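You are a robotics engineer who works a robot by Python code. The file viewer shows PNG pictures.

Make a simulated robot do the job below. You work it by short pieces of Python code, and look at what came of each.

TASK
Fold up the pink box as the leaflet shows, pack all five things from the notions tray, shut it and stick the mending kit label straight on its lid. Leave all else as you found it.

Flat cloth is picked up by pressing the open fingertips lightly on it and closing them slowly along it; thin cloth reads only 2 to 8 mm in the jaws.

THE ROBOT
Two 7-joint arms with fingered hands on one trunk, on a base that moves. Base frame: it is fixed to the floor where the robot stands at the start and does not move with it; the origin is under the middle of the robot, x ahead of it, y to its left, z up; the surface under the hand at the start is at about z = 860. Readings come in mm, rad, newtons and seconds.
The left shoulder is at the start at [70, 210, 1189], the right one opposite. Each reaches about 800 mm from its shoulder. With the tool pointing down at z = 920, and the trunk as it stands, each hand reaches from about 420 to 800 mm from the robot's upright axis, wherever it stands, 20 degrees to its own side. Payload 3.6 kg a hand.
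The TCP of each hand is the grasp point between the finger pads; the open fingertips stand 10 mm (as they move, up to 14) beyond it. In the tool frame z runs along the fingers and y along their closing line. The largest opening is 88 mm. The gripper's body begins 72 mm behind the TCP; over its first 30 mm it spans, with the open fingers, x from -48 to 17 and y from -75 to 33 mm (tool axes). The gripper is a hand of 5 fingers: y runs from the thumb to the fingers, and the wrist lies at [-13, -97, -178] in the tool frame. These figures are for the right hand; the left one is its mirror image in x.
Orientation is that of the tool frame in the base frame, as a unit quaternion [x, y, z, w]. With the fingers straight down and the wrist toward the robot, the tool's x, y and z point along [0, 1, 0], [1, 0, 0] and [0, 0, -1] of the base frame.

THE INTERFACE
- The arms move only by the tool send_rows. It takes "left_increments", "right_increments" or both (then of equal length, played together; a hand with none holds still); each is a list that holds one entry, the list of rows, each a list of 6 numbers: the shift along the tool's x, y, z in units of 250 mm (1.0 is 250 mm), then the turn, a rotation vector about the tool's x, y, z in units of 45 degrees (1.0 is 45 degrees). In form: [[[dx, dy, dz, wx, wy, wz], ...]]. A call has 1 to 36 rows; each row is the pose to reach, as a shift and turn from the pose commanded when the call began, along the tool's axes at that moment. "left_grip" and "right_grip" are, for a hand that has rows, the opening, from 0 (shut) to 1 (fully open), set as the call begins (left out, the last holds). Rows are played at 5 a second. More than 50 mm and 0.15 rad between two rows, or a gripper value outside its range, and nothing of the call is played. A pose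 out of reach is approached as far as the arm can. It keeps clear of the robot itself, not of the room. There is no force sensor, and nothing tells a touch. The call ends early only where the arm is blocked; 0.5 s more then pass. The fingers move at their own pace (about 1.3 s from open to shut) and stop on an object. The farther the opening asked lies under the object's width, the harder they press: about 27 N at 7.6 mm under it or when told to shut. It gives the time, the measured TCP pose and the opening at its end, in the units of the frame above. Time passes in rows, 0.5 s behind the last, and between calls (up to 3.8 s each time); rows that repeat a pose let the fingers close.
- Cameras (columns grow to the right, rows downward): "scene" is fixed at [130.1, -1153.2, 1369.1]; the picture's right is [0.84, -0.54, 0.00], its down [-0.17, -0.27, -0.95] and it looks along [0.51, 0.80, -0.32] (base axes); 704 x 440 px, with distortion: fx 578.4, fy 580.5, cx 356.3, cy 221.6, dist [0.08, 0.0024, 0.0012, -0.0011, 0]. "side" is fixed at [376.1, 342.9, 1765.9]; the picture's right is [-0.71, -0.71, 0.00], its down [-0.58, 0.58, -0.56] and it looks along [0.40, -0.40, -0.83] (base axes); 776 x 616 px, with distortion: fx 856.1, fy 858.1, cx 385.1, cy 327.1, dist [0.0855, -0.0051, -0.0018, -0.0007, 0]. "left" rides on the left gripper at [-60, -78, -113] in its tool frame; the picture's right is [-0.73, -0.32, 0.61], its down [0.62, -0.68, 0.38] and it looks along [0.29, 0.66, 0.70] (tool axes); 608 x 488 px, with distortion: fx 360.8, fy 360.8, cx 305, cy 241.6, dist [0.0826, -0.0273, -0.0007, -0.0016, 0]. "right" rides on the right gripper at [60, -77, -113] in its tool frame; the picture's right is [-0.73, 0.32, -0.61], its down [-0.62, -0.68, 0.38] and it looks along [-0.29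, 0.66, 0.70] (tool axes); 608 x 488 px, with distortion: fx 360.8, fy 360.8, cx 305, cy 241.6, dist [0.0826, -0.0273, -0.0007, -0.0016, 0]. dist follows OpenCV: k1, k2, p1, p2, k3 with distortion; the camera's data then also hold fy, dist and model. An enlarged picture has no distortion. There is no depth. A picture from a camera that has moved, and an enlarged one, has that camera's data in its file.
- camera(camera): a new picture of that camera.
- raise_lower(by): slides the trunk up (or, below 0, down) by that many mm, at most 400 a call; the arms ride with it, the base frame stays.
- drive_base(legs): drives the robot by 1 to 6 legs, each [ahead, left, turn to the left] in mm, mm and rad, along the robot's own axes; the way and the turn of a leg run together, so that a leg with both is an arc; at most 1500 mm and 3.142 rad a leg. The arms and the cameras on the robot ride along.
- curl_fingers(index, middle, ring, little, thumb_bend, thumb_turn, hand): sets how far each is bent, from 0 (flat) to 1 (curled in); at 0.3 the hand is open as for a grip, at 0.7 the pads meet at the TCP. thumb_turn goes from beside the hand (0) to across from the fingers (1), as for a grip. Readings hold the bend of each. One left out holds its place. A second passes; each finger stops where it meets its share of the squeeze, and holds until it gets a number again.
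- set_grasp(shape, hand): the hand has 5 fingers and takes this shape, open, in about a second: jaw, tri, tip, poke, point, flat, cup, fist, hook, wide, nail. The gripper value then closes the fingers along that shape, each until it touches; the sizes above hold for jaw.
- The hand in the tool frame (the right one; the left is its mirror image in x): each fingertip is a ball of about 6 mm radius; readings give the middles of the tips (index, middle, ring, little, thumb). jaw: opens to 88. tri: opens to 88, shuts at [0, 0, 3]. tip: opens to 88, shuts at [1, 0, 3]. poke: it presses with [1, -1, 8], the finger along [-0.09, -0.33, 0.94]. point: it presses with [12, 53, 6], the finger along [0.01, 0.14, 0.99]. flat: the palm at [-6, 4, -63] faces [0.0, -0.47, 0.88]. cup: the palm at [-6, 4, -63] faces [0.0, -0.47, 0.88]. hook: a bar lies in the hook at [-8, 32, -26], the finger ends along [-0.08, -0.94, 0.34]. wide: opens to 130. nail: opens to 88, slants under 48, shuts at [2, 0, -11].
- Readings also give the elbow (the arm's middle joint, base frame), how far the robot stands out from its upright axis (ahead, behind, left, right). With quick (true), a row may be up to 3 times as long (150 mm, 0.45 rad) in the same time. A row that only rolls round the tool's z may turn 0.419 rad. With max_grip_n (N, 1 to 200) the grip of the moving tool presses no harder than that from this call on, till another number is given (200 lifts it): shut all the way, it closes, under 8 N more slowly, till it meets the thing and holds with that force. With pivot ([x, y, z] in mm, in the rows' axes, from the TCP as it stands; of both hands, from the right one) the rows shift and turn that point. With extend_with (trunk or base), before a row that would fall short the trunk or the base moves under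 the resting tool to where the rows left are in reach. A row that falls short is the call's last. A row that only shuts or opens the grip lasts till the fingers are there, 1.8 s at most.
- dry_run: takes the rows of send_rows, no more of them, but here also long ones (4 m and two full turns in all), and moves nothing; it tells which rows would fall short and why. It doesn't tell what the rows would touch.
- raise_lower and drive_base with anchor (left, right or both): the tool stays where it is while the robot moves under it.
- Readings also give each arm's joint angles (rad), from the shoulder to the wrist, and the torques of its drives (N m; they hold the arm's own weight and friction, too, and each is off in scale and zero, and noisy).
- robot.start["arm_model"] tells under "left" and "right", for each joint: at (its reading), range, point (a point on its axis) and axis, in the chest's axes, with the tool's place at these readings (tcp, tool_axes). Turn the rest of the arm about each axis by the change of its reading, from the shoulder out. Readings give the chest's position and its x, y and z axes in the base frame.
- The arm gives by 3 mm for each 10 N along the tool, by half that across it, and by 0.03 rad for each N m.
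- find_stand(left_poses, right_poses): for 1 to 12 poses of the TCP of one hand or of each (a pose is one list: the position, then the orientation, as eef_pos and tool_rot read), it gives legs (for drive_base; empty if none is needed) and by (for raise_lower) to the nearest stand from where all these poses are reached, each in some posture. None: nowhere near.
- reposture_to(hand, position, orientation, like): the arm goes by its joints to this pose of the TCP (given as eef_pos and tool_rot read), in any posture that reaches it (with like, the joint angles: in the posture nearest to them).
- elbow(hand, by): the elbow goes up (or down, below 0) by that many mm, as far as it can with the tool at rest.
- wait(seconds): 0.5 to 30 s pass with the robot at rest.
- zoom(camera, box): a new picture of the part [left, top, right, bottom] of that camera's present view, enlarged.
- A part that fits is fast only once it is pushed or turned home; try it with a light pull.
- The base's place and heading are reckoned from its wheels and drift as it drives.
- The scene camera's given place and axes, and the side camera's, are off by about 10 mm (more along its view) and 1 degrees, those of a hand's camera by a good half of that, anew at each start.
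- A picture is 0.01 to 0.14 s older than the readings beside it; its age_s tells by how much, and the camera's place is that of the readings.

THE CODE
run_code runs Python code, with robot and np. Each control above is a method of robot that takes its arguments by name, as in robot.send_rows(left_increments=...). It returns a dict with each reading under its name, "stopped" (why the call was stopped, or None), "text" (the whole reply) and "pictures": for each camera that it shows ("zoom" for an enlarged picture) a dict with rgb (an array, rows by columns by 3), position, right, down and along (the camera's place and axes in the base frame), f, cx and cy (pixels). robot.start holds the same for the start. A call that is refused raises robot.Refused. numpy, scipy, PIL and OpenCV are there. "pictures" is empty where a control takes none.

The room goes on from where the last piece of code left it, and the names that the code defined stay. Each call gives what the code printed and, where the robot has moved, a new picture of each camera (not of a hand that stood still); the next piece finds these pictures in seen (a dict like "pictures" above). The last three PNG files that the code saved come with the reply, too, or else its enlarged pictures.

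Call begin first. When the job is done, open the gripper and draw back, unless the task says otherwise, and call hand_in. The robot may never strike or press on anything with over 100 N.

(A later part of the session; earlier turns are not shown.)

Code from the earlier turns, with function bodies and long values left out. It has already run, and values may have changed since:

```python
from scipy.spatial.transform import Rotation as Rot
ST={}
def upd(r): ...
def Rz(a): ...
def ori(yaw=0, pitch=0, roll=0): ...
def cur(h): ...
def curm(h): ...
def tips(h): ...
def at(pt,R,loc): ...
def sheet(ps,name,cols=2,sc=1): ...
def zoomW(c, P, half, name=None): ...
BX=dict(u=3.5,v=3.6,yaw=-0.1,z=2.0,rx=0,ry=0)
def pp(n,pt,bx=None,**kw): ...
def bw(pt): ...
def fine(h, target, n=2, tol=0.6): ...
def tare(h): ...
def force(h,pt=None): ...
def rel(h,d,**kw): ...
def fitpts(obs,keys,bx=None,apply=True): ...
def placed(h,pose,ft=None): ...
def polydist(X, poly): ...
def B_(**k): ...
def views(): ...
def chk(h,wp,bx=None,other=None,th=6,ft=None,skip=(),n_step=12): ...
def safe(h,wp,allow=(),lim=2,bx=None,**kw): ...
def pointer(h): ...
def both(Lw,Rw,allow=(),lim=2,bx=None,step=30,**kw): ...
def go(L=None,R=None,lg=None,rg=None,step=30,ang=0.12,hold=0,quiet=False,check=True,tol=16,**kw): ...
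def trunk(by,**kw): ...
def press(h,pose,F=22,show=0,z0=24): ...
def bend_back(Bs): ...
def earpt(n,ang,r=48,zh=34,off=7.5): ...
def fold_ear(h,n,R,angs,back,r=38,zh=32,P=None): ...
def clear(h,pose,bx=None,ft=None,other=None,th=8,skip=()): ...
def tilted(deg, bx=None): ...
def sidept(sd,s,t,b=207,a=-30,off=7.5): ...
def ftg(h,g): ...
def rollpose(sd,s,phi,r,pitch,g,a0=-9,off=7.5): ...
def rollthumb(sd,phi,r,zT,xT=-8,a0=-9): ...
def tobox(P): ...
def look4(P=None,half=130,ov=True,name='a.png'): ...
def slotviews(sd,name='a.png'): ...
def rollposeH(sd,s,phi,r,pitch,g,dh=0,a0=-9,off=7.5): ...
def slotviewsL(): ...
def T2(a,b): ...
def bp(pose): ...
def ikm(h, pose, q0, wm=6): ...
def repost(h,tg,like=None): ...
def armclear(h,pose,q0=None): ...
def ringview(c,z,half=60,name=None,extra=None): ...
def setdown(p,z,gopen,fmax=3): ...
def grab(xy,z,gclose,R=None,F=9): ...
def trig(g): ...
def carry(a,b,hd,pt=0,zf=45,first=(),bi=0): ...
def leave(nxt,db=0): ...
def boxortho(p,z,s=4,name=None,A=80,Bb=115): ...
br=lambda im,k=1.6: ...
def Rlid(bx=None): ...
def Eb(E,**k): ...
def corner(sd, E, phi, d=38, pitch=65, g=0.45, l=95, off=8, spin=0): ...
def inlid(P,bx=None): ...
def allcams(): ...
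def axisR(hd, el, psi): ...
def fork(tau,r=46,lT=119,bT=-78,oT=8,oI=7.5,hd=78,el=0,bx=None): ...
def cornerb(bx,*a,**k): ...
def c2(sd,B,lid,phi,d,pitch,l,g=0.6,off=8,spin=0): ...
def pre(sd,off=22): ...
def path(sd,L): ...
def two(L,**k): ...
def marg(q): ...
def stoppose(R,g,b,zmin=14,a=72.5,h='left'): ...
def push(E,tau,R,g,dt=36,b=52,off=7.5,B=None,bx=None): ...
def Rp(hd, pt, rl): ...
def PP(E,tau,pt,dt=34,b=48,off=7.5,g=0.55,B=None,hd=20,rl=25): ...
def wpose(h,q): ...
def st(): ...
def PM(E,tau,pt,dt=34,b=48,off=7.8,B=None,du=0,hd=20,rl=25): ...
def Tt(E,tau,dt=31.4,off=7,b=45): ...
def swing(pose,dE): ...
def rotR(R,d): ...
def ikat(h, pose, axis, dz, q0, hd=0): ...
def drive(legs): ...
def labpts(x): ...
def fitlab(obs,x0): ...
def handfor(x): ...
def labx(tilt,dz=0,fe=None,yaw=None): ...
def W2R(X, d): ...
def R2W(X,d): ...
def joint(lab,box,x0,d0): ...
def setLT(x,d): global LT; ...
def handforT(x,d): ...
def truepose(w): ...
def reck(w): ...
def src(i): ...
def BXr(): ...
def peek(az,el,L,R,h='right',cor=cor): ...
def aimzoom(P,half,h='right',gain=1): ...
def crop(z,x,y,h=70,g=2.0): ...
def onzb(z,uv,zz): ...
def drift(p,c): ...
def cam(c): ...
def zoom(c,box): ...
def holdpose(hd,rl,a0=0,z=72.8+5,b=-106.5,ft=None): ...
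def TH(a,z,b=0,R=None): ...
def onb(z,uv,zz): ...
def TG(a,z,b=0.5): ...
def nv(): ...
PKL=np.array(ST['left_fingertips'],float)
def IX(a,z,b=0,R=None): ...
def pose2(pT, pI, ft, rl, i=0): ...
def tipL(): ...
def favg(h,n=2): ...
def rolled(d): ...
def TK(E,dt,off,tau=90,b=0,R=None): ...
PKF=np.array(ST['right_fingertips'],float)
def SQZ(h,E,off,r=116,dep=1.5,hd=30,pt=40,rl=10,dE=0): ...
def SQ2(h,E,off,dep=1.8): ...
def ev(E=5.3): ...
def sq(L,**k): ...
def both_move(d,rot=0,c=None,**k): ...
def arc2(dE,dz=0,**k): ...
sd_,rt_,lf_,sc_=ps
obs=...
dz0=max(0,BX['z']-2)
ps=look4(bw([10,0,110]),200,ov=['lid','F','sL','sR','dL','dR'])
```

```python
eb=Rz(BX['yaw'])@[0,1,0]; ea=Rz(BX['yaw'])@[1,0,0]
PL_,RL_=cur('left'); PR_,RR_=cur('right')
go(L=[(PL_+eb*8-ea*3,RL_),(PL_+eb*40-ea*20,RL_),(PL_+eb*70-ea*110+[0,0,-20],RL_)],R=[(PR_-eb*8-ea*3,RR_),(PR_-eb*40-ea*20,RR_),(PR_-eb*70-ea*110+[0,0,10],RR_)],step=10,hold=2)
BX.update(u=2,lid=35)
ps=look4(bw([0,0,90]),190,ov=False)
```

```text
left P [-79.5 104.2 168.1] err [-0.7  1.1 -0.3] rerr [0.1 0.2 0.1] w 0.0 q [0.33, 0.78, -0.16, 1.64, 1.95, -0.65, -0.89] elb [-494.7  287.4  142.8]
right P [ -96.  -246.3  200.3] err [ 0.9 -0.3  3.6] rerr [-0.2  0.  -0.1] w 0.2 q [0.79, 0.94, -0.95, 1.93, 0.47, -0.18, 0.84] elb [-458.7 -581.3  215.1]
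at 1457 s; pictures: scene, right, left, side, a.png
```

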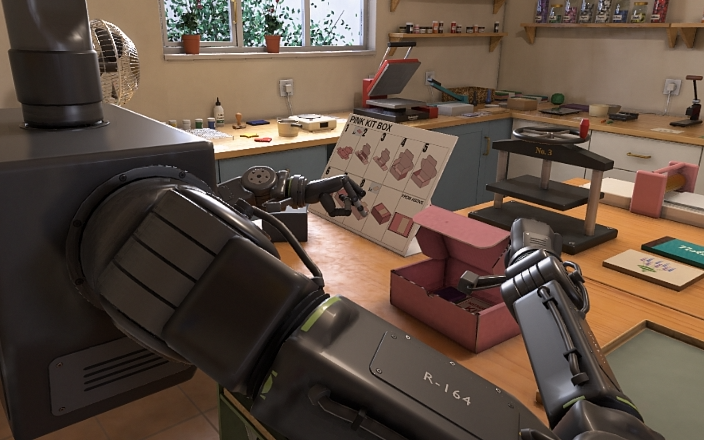

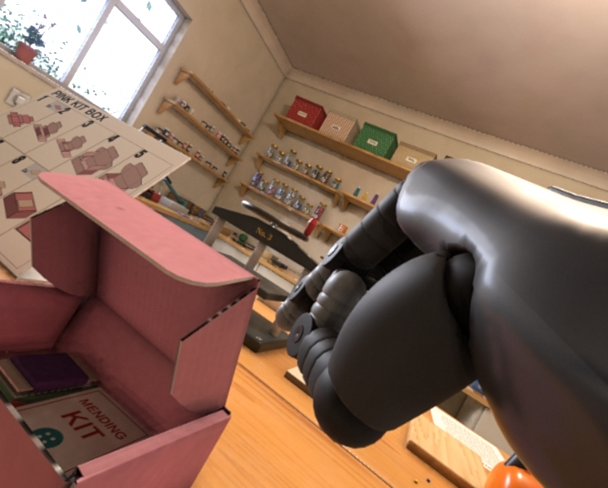

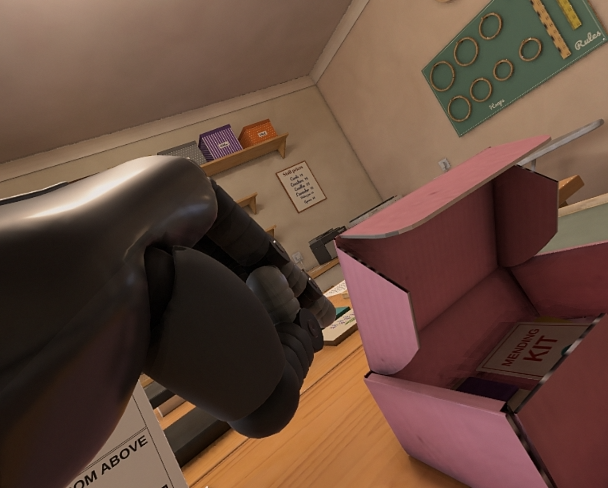

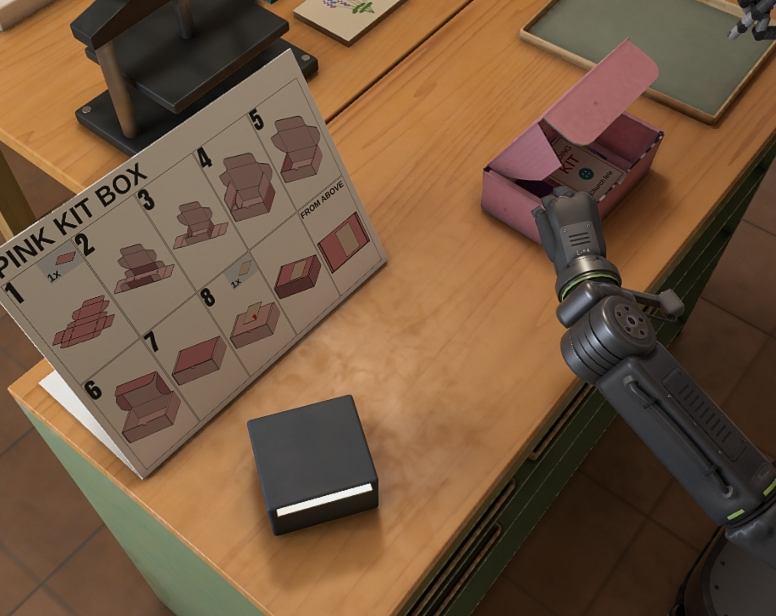

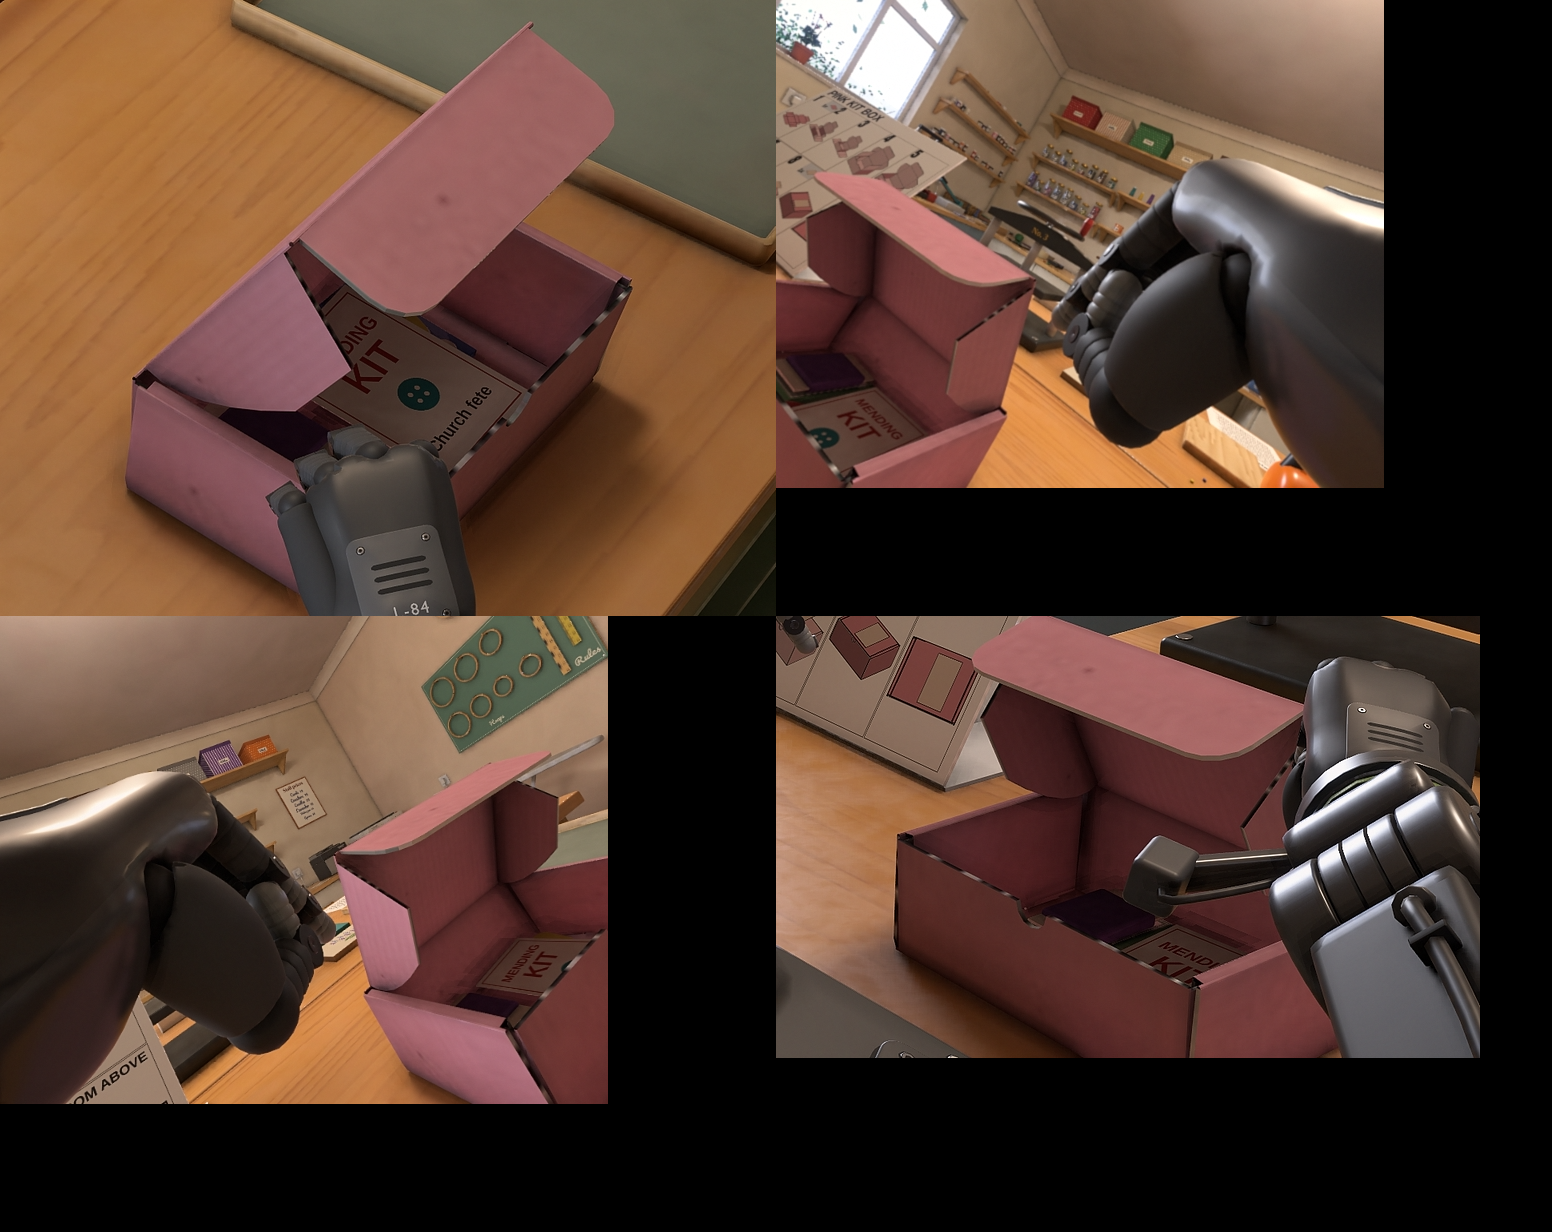

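```python
sd_,rt_,lf_,sc_=ps
obs=[(sd_,'sL',(71,177.5),(135,380)),(sd_,'sR',(-71,-177.5),(630,281)),(sd_,'sL',(71,108),(127,486)),(sd_,'F',(-139,11),(504,421)),(sd_,'F',(-139,-11),(531,393)),(sd_,'F',(-139,-105),(630,290)),(sd_,'F',(-69.5,-105),(594,379)),
(sd_,'lid',(275,-97),(531,24)),(sd_,'lid',(275,97),(291,244)),(sd_,'tuck',(338,72),(436,305)),(sd_,'dL',(247,157),(351,369)),(sd_,'dL',(200,157),(298,410)),
(rt_,'dR',(247,-157),(956-776,342)),(rt_,'dR',(200,-157),(948-776,395)),(rt_,'lid',(275,-97),(1033-776,283)),(rt_,'dL',(247,157),(808-776,220)),
(lf_,'dL',(247,157),(409,908-616)),(lf_,'dL',(200,157),(417,962-616)),(lf_,'lid',(275,97),(336,855-616)),(lf_,'dR',(247,-157),(557,797-616)),(lf_,'sL',(71,177.5),(366,991-616)),(lf_,'sL',(-71,177.5),(505,1029-616)),
(sc_,'sL',(-71,177.5),(899-776,836-616)),(sc_,'sR',(-71,-177.5),(1197-776,988-616)),(sc_,'dL',(247,157),(983-776,720-616)),(sc_,'sL',(-71,108),(896-776,947-616))]
fitpts(obs,['u','v','yaw','B','F','lid','tuck','dL','dR']); print(180-BX['B']-BX['lid'])
ea=Rz(BX['yaw'])@[1,0,0]; eb=Rz(BX['yaw'])@[0,1,0]; RI=ori(BX['yaw']-15,62)
wp=[IX(-130,120,60),IX(-85,92,0),IX(-70,78,0)]
print(clear('left',IX(-67,64),th=10,other=placed('right',curm('right'))))
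safe('left',wp,step=20,hold=1); fine('left',wp[-1])
print(tobox(tips('left')[0]))
sheet([zoomW('side',bw([-70,0,70]),60),zoomW('scene',bw([-70,0,70]),50),zoomW('left',bw([-74,0,70]),40)],'a.png')
```

```text
{'u': 1.2, 'v': -77.9, 'yaw': -2.9, 'B': 83.5, 'F': 86.5, 'lid': 35.7, 'tuck': 74.2, 'dL': 94.8, 'dR': 96.0} res mm [3.6, 0.8, 2.1, 1.2, 0.4, 1.4, 3.1, 1.0, 0.7, 0.1, 0.1, 1.7, 0.5, 0.7, 2.2, 0.4, 1.2, 0.6, 1.1, 0.8, 2.1, 0.9, 0.4, 1.5, 0.2, 1.4]
60.8
['idx-F -0', 'mid-F 7']
left P [-72.7 -71.   77. ] err [-2.2  0.7 -1.2] rerr [0.1 0.1 0.4] w 0.0 q [0.1, 0.04, -0.25, 1.7, 0.53, -0.06, -0.46] elb [-544.2   84.7   41.8]
[-70.2   0.6  77.8]
at 1461 s; pictures: scene, left, side, a.png
```

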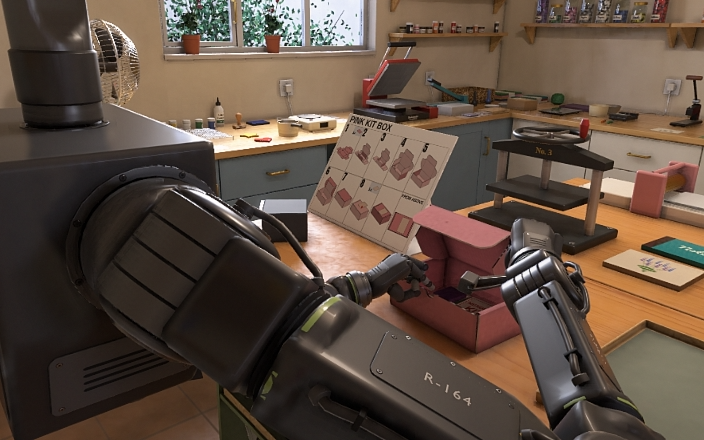

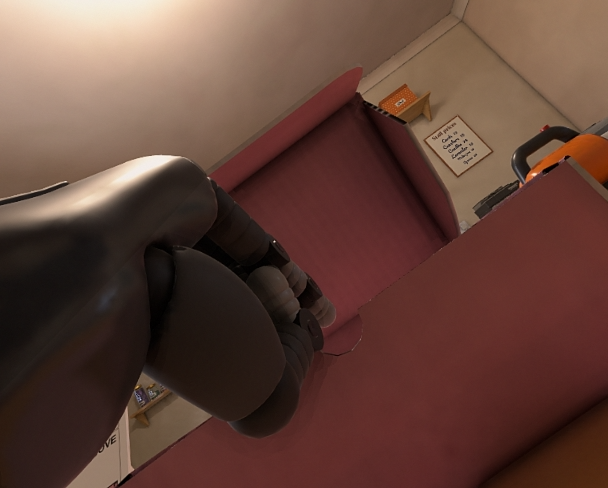

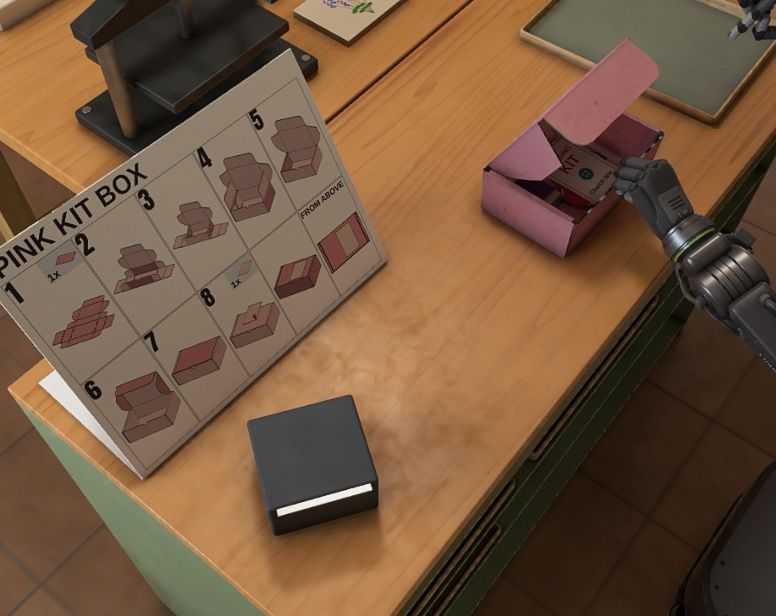

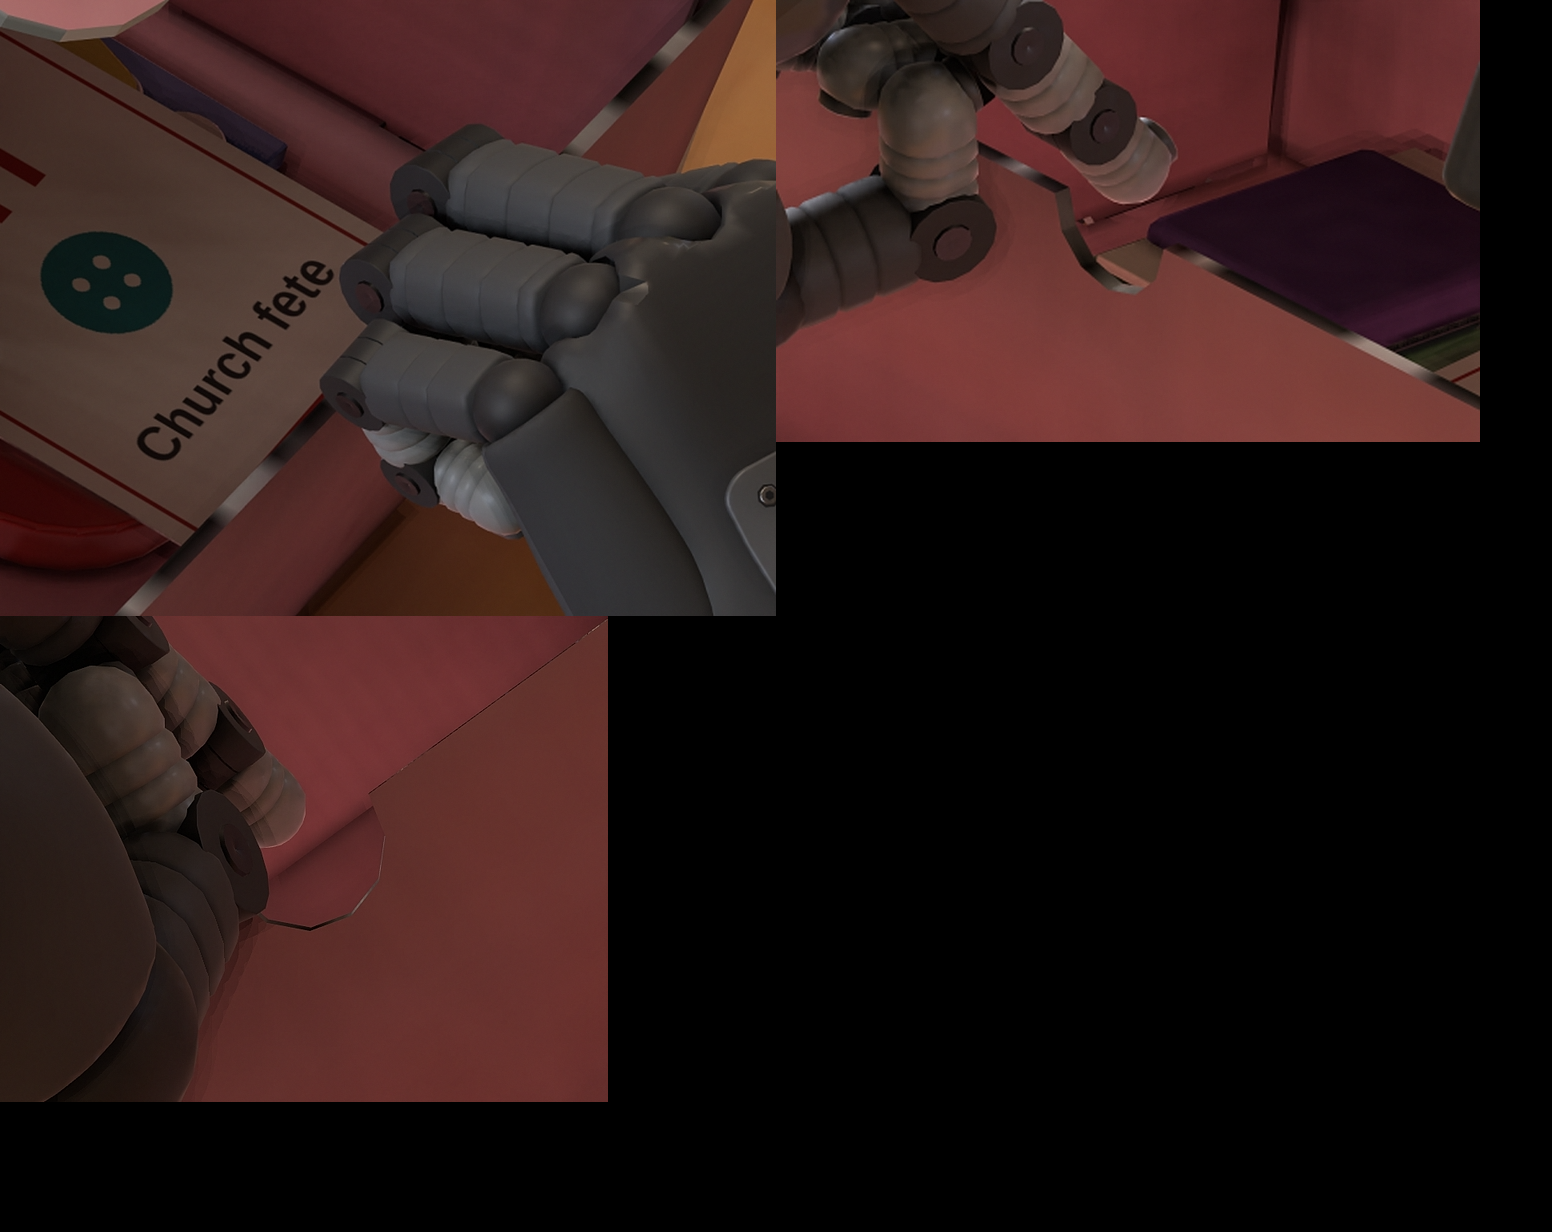

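```python
rel('left',ea*1+[0,0,-8],step=4,quiet=True,hold=1); tare('left')
for k in range(7):
    rel('left',[0,0,-1.6],quiet=True,hold=1); f=force('left'); print(f,tobox(tips('left')[0]))
    if f[2]>3: break
rel('left',-ea*52,step=4,quiet=True,hold=1); print(force('left'))
BX['u']-=50*ea[0]; BX['v']-=50*ea[1]
ps=look4(bw([0,0,90]),190,ov=['lid','F','sL','sR','dL','dR','tuck'])
```

```text
[-2.   0.3  0. ] [-67.5   0.6  68. ]
[-1.7  0.3  0. ] [-68.5   1.3  65.9]
[-1.9  0.3  0.3] [-68.1   1.6  63.6]
[-2.1  0.2  1.1] [-66.6   0.2  61.9]
[-0.   0.4  1.8] [-67.8  -0.9  61.1]
[ 1.5 -0.3  1.5] [-68.8   0.3  59.5]
[1.7 0.1 0.9] [-67.   -1.8  58.6]
[ 7.6 -2.2  0.9]
at 1471 s; pictures: scene, left, side, a.png
```

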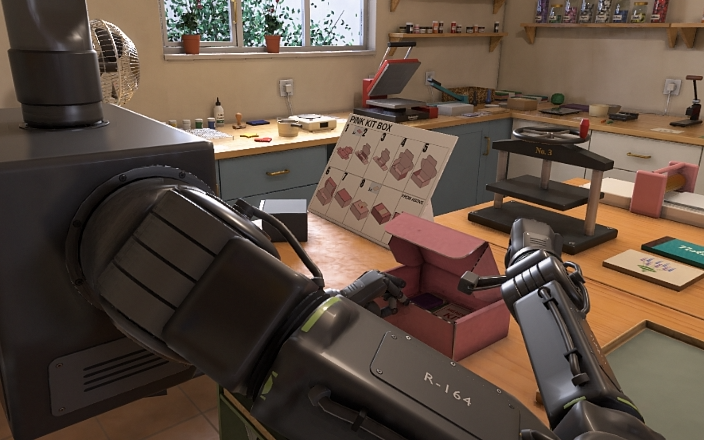

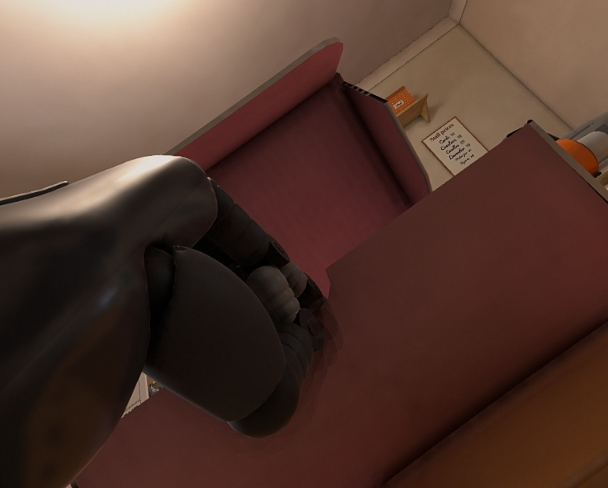

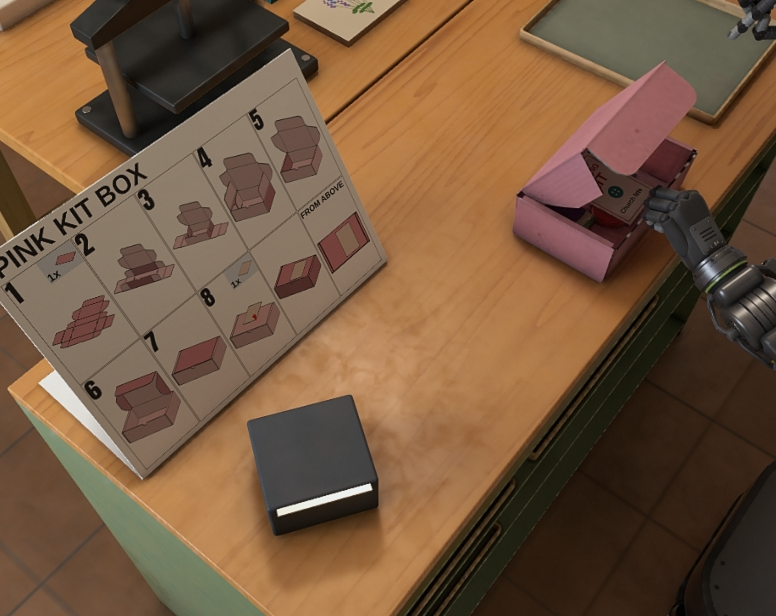

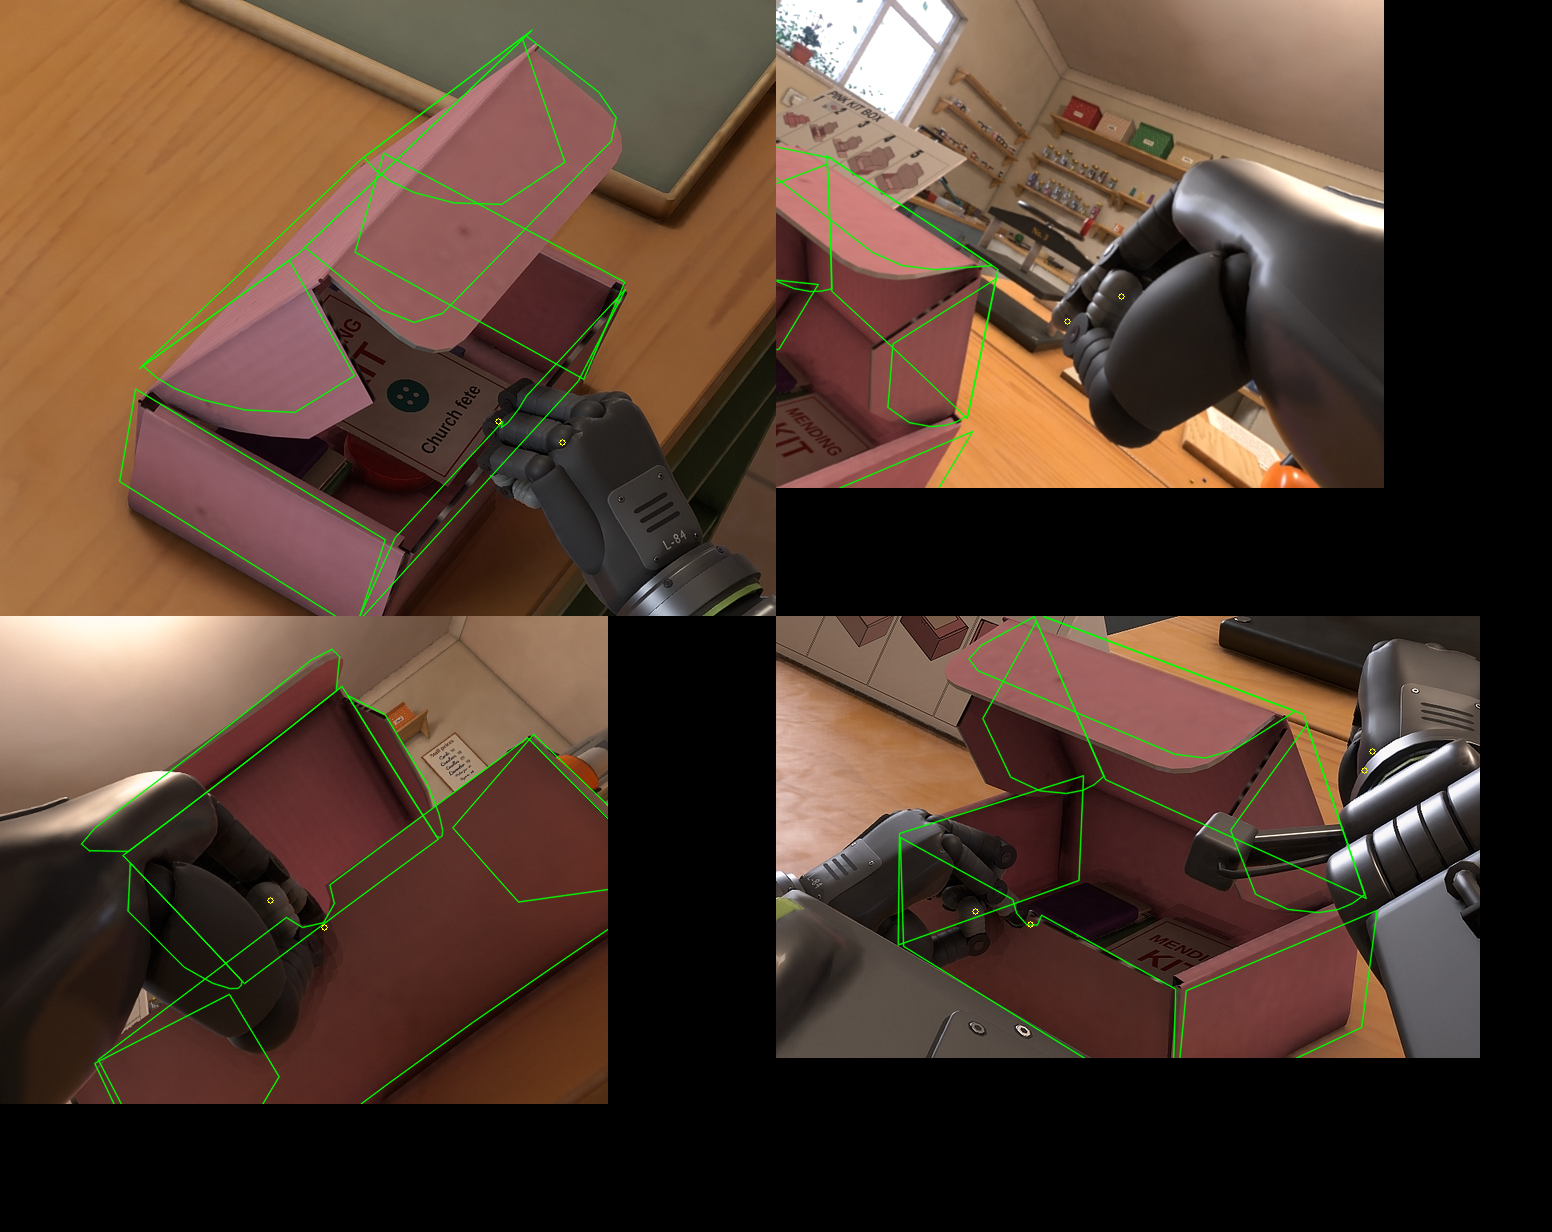

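```python
sd_,rt_,lf_,sc_=ps
obs=[(sd_,'sL',(71,177.5),(139,405)),(sd_,'sR',(-71,-177.5),(625,286)),(sd_,'sL',(71,108),(130,504)),(sd_,'sL',(-71,177.5),(402,553)),(sd_,'F',(-139,-105),(625,294)),(sd_,'F',(-69.5,-105),(586,386)),(sd_,'F',(-139,105),(412,552)),
(sd_,'lid',(275,-97),(539,45)),(sd_,'lid',(275,97),(322,282)),(sd_,'tuck',(338,72),(462,340)),(sd_,'dL',(247,157),(372,402)),(sd_,'dL',(200,157),(311,437)),
(rt_,'dR',(247,-157),(874-776,348)),(rt_,'dR',(200,-157),(870-776,410)),(rt_,'lid',(275,-97),(981-776,267)),(rt_,'sR',(71,-177.5),(962-776,422)),
(lf_,'lid',(275,-97),(338,690-616)),(lf_,'F',(-139,-105),(529,739-616)),
(sc_,'sR',(-71,-177.5),(1180-776,989-616)),(sc_,'dL',(247,157),(961-776,730-616)),(sc_,'lid',(275,-97),(1289-776,715-616)),(sc_,'sR',(71,-108),(1349-776,1026-616))]
fitpts(obs,['u','v','z','ry','yaw','B','F','lid','tuck','dL','dR']); print(180-BX['B']-BX['lid'],pp('base',[[69.5,0,-1.5],[-69.5,0,-1.5]]),tobox(tips('left')[0]))
def RT(E,off,dt=6,b=-12,tau=None,R=None):
    bb=B_(lid=180-BX['B']-E,tuck=BX['tuck'] if tau is None else tau)
    return at(pp('tuck',[275+dt,b,-1.5-off],bb),RTK if R is None else R,PKF[0])
SL=placed('left',curm('left'))
for hd,pt,rl in ((20,40,10),(20,50,10),(25,30,10)):
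    RTK=Rp(hd,pt,rl); o=[]
    for E in (61,85,112):
        w=RT(E,6); q,e=ikm('right',w,np.array(ST['right_joint angles'])); o.append((round(e,1),round(marg(q),2),[c for c in clear('right',w,B_(lid=180-BX['B']-E),th=8,other=SL) if not c.startswith('idx')]))
    print(hd,pt,rl,o,np.round(q,2))
```

```text
{'u': -55.2, 'v': -70.4, 'z': 0.8, 'ry': 0.3, 'yaw': -0.6, 'B': 85.2, 'F': 86.3, 'lid': 36.0, 'tuck': 75.2, 'dL': 94.6, 'dR': 96.1} res mm [3.4, 0.2, 1.1, 0.3, 0.8, 3.2, 0.4, 1.4, 1.1, 0.2, 0.8, 0.6, 0.4, 0.6, 1.0, 3.9, 1.9, 1.0, 0.8, 1.1, 3.5, 1.4]
58.8 [[  14.3  -71.1   -1.1]
 [-124.7  -69.7   -0.3]] [-62.8  -1.1  58.9]
20 40 10 [(0.0, 0.59, []), (0.0, 0.7, ['thumb-tuck -1']), (0.0, 0.57, ['thumb-tuck -7'])] [ 1.2  0.2 -1.2  1.1  0.4 -0.4  0.9]
20 50 10 [(0.0, 0.72, []), (0.0, 0.68, ['thumb-tuck -10']), (0.0, 0.55, ['mid-tuck 4', 'ring-tuck 4', 'lit-tuck 5', 'thumb-tuck -3', 'palm-tuck 5'])] [ 1.1  0.1 -1.   1.1 -0.  -0.3  1.1]
25 30 10 [(0.0, 0.61, []), (0.0, 0.71, ['thumb-tuck 7']), (0.0, 0.52, ['thumb-tuck -6'])] [ 1.4  0.1 -1.2  0.9  1.  -0.5  0.4]
at 1471 s; pictures: none, as the robot has not moved
```

```python
BX.update(z=2,ry=-0.3); ea=Rz(BX['yaw'])@[1,0,0]; eb=Rz(BX['yaw'])@[0,1,0]
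def RTe(E,hd,p0,k,rl=10): return Rot.from_rotvec(eb*np.radians(k*(E-60))).as_matrix()@Rp(hd,p0,rl)
for hd,p0,k in ((25,35,0.5),(25,35,0.7),(40,35,0.5),(40,30,0.4),(55,35,0.4)):
    o=[]; q=np.array(ST['right_joint angles'])
    for E in (59,85,100,110):
        w=RT(E,6,b=-25,R=RTe(E,hd,p0,k)); q,e=ikm('right',w,q); o.append((round(e,1),round(marg(q),2),[c for c in clear('right',w,B_(lid=180-BX['B']-E),th=10,other=SL) if not c.startswith('idx')]))
    print(hd,p0,k,o,np.round(q,2))
```

```text
25 35 0.5 [(0.0, 0.64, []), (0.0, 0.69, []), (0.0, 0.58, ['thumb-tuck 8']), (0.0, 0.37, ['thumb-tuck 4'])] [ 1.5 -0.  -1.2  0.5  1.5 -0.8  0.1]
25 35 0.7 [(0.0, 0.65, []), (0.0, 0.66, []), (0.0, 0.5, []), (14.5, 0.16, [])] [ 1.6 -0.1 -1.5  0.2  1.9 -0.9 -0. ]
40 35 0.5 [(0.0, 0.89, []), (0.0, 0.7, []), (0.0, 0.49, ['thumb-tuck 8']), (14.1, 0.16, ['thumb-tuck 5'])] [ 1.5 -0.1 -1.2  0.2  2.  -0.9 -0.5]
40 30 0.4 [(0.0, 0.81, []), (0.0, 0.69, []), (0.0, 0.47, ['thumb-tuck 9']), (15.2, 0.16, ['thumb-tuck 5'])] [ 1.5 -0.1 -1.3  0.2  2.  -0.9 -0.5]
55 35 0.4 [(0.0, 0.73, []), (0.0, 0.54, []), (10.1, 0.16, ['thumb-tuck 7']), (33.0, 0.16, ['thumb-tuck 4'])] [ 1.5 -0.1 -1.2  0.2  2.3 -0.9 -0.8]
at 1471 s; pictures: none, as the robot has not moved
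```

```python
tare('left')
for k in range(4):
    rel('left',[0,0,-1.5],quiet=True,hold=1); f=force('left'); print(f,tobox(tips('left')[0]))
    if f[2]>5: break
def RW_(E,off,dt=6): return RT(E,off,dt=dt,b=-25,R=RTe(E,25,35,0.55))
w=RW_(59,16)
P,R=cur('right')
safe('right',[(P+[-10,20,50],R),(w[0]+[-10,-10,25],w[1]),w],step=20,hold=1,quiet=True); fine('right',w); OR=cur('right')[0]-w[0]; print(OR)
def rw(L,**k): go(R=[(lambda w:(w[0]+OR,w[1]))(RW_(*x)) for x in L],quiet=True,**k)
rw([(59,9)],step=3,hold=1); tare('right')
z0=zoomW('side',pp('tuck',[281,-25,0]),60)
for o in (7,5.5,4,2.5,1):
    rw([(59,o)],hold=1); f=force('right'); print(o,f,inlid(tips('right')[0]))
    if np.linalg.norm(f[[0,2]])>3.8: break
OO=o
sheet([z0,zoomW('side',pp('tuck',[281,-25,0]),60),zoomW('scene',bw([0,0,110]),170)],'a.png')
```

```text
[0.3 0.9 0.5] [-62.7  -1.3  57.5]
[-2.1  0.5  1.2] [-64.5  -2.1  55.6]
[-3.6  1.5  2.6] [-63.5  -2.7  54.7]
[-3.1  1.   3.7] [-64.1  -2.   56.4]
[ 0.9  0.6 -1.2]
7 [ 0.9  1.2 -0.8] [145.6 -24.8  -1.7]
5.5 [-0.7 -0.4  0.1] [144.9 -24.1  -1.7]
4 [ 0.3  0.2 -0.1] [143.3 -25.4  -1.6]
2.5 [-0.1  0.  -0.1] [141.3 -25.9  -3.1]
1 [0.  0.1 0.4] [140.6 -25.4  -2.6]
at 1485 s; pictures: scene, right, left, side, a.png
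```

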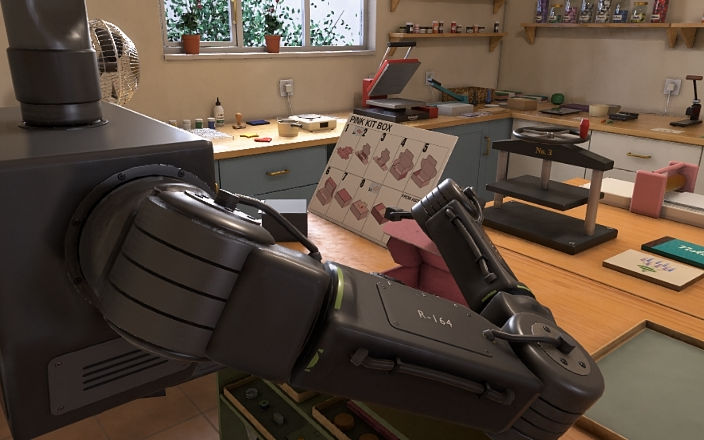

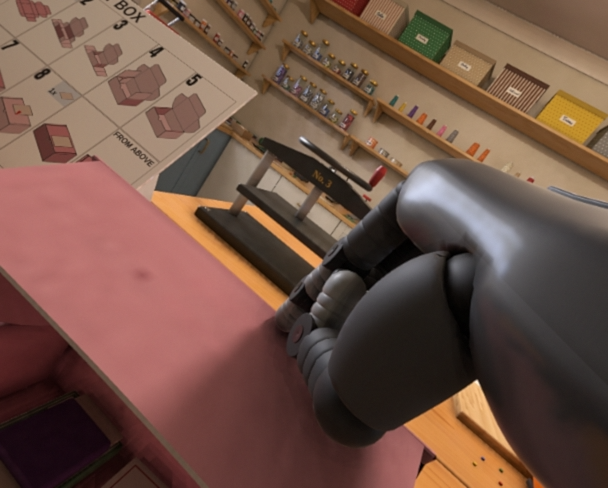

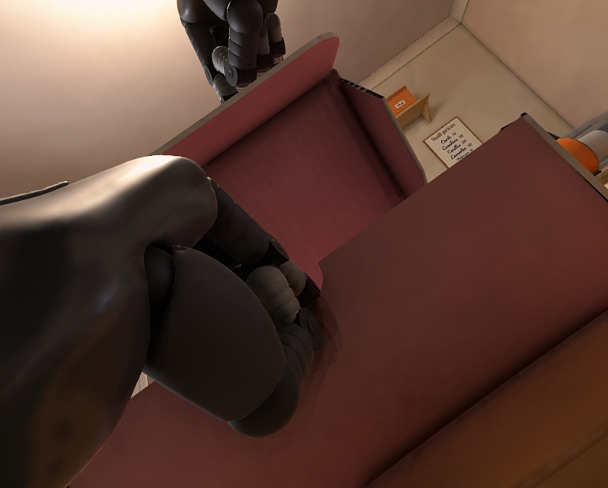

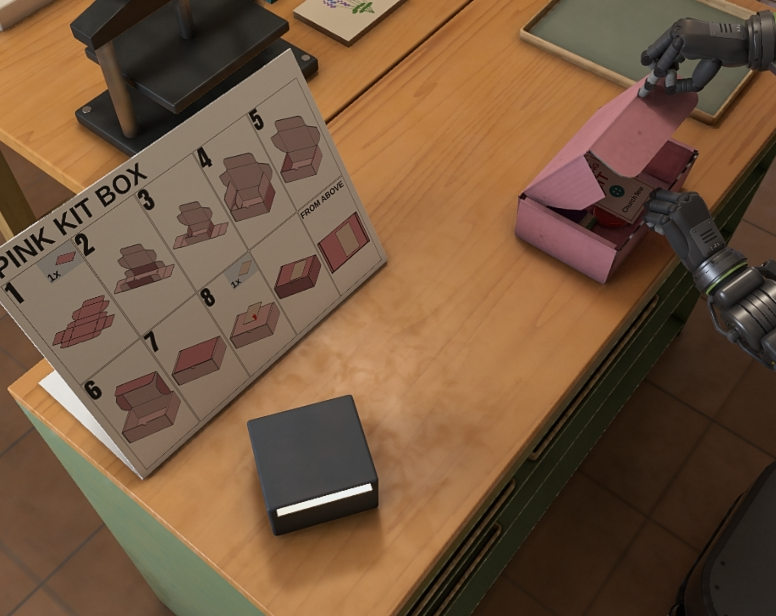

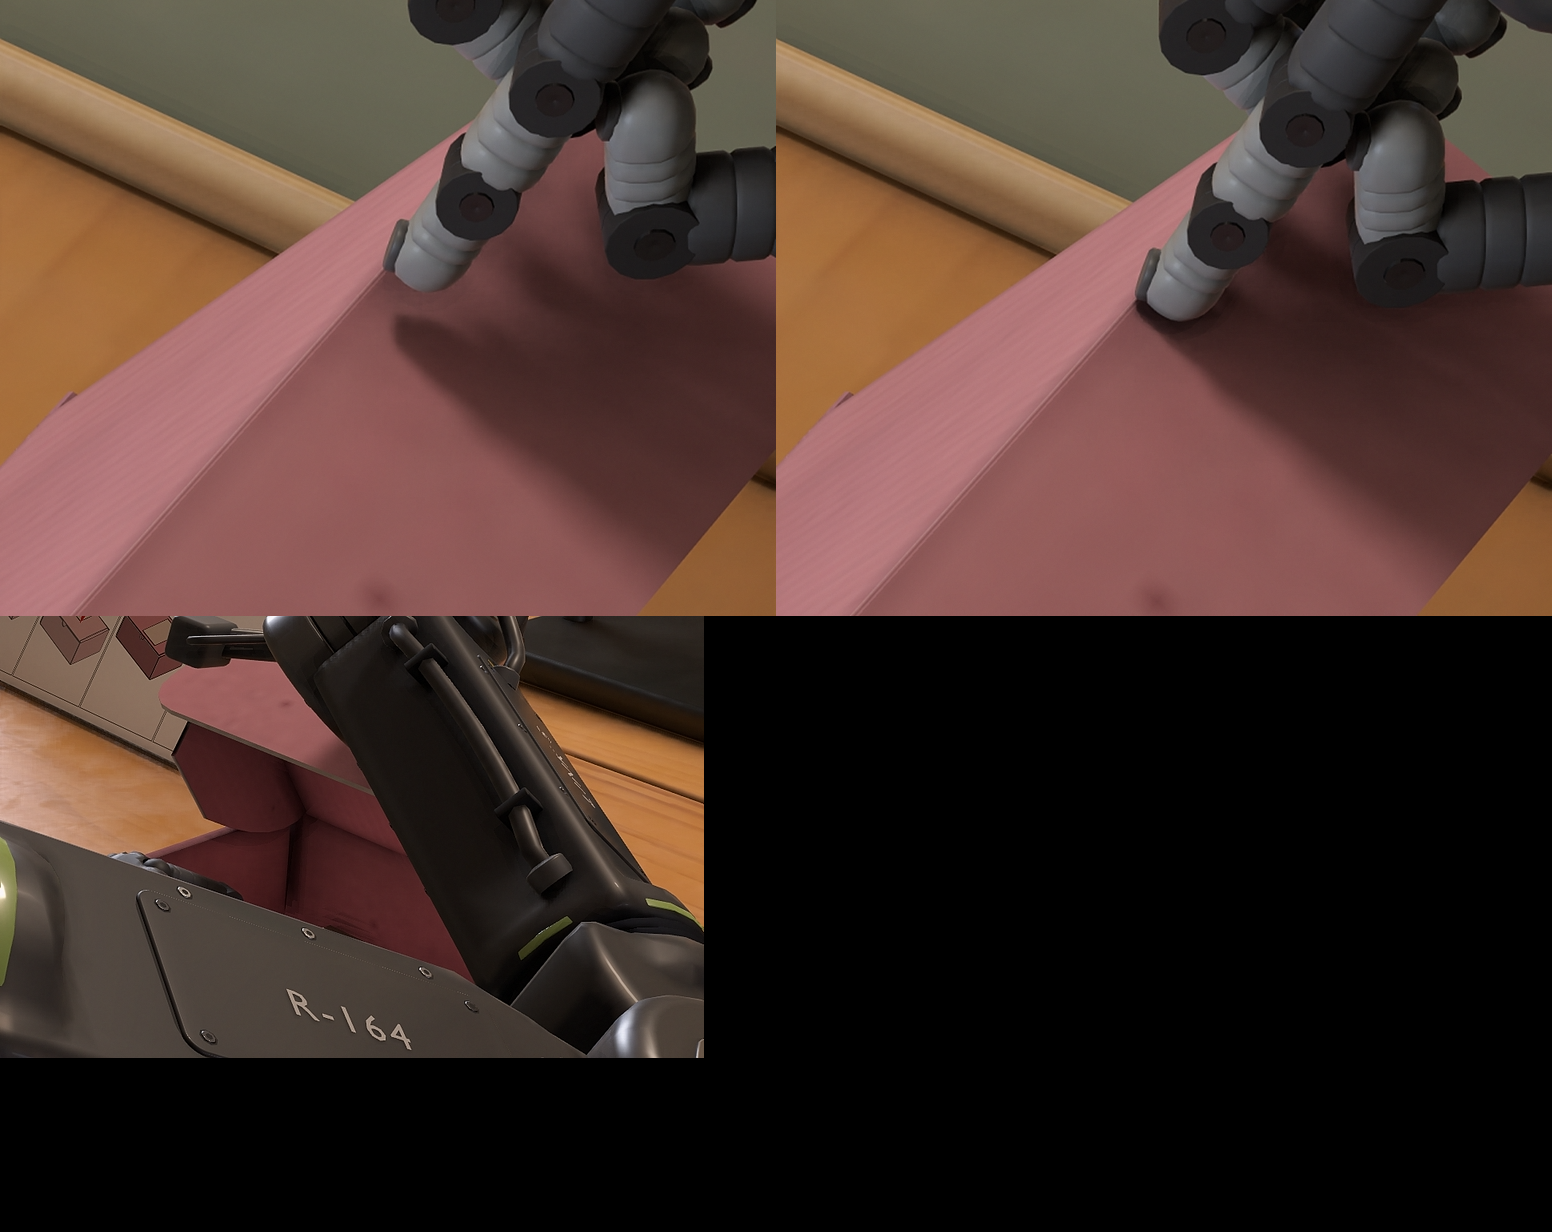

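```python
for o in (-0.7,-2.2,-3.7):
    rw([(59,o)],hold=1); f=favg('right'); print(o,f,inlid(tips('right')[0]))
    if np.linalg.norm(f[[0,2]])>3.2: break
OO=o
rw([(66,OO),(72,OO),(78,OO),(85,OO)],step=4,hold=1); print(force('right'),force('left'))
BX['lid']=180-BX['B']-85
ps=look4(bw([10,0,110]),200,ov=['lid','F','sL','sR','tuck'])
```

```text
-0.7 [ 1.4  1.3 -0.3] [140.2 -26.2  -6.2]
-2.2 [ 0.8  0.9 -0.1] [137.1 -25.5  -4.1]
-3.7 [ 1.   1.2 -0.3] [135.4 -26.8  -5.5]
[ 0.7  0.8 -2.2] [0.1 0.  5.9]
at 1495 s; pictures: scene, right, side, a.png
```

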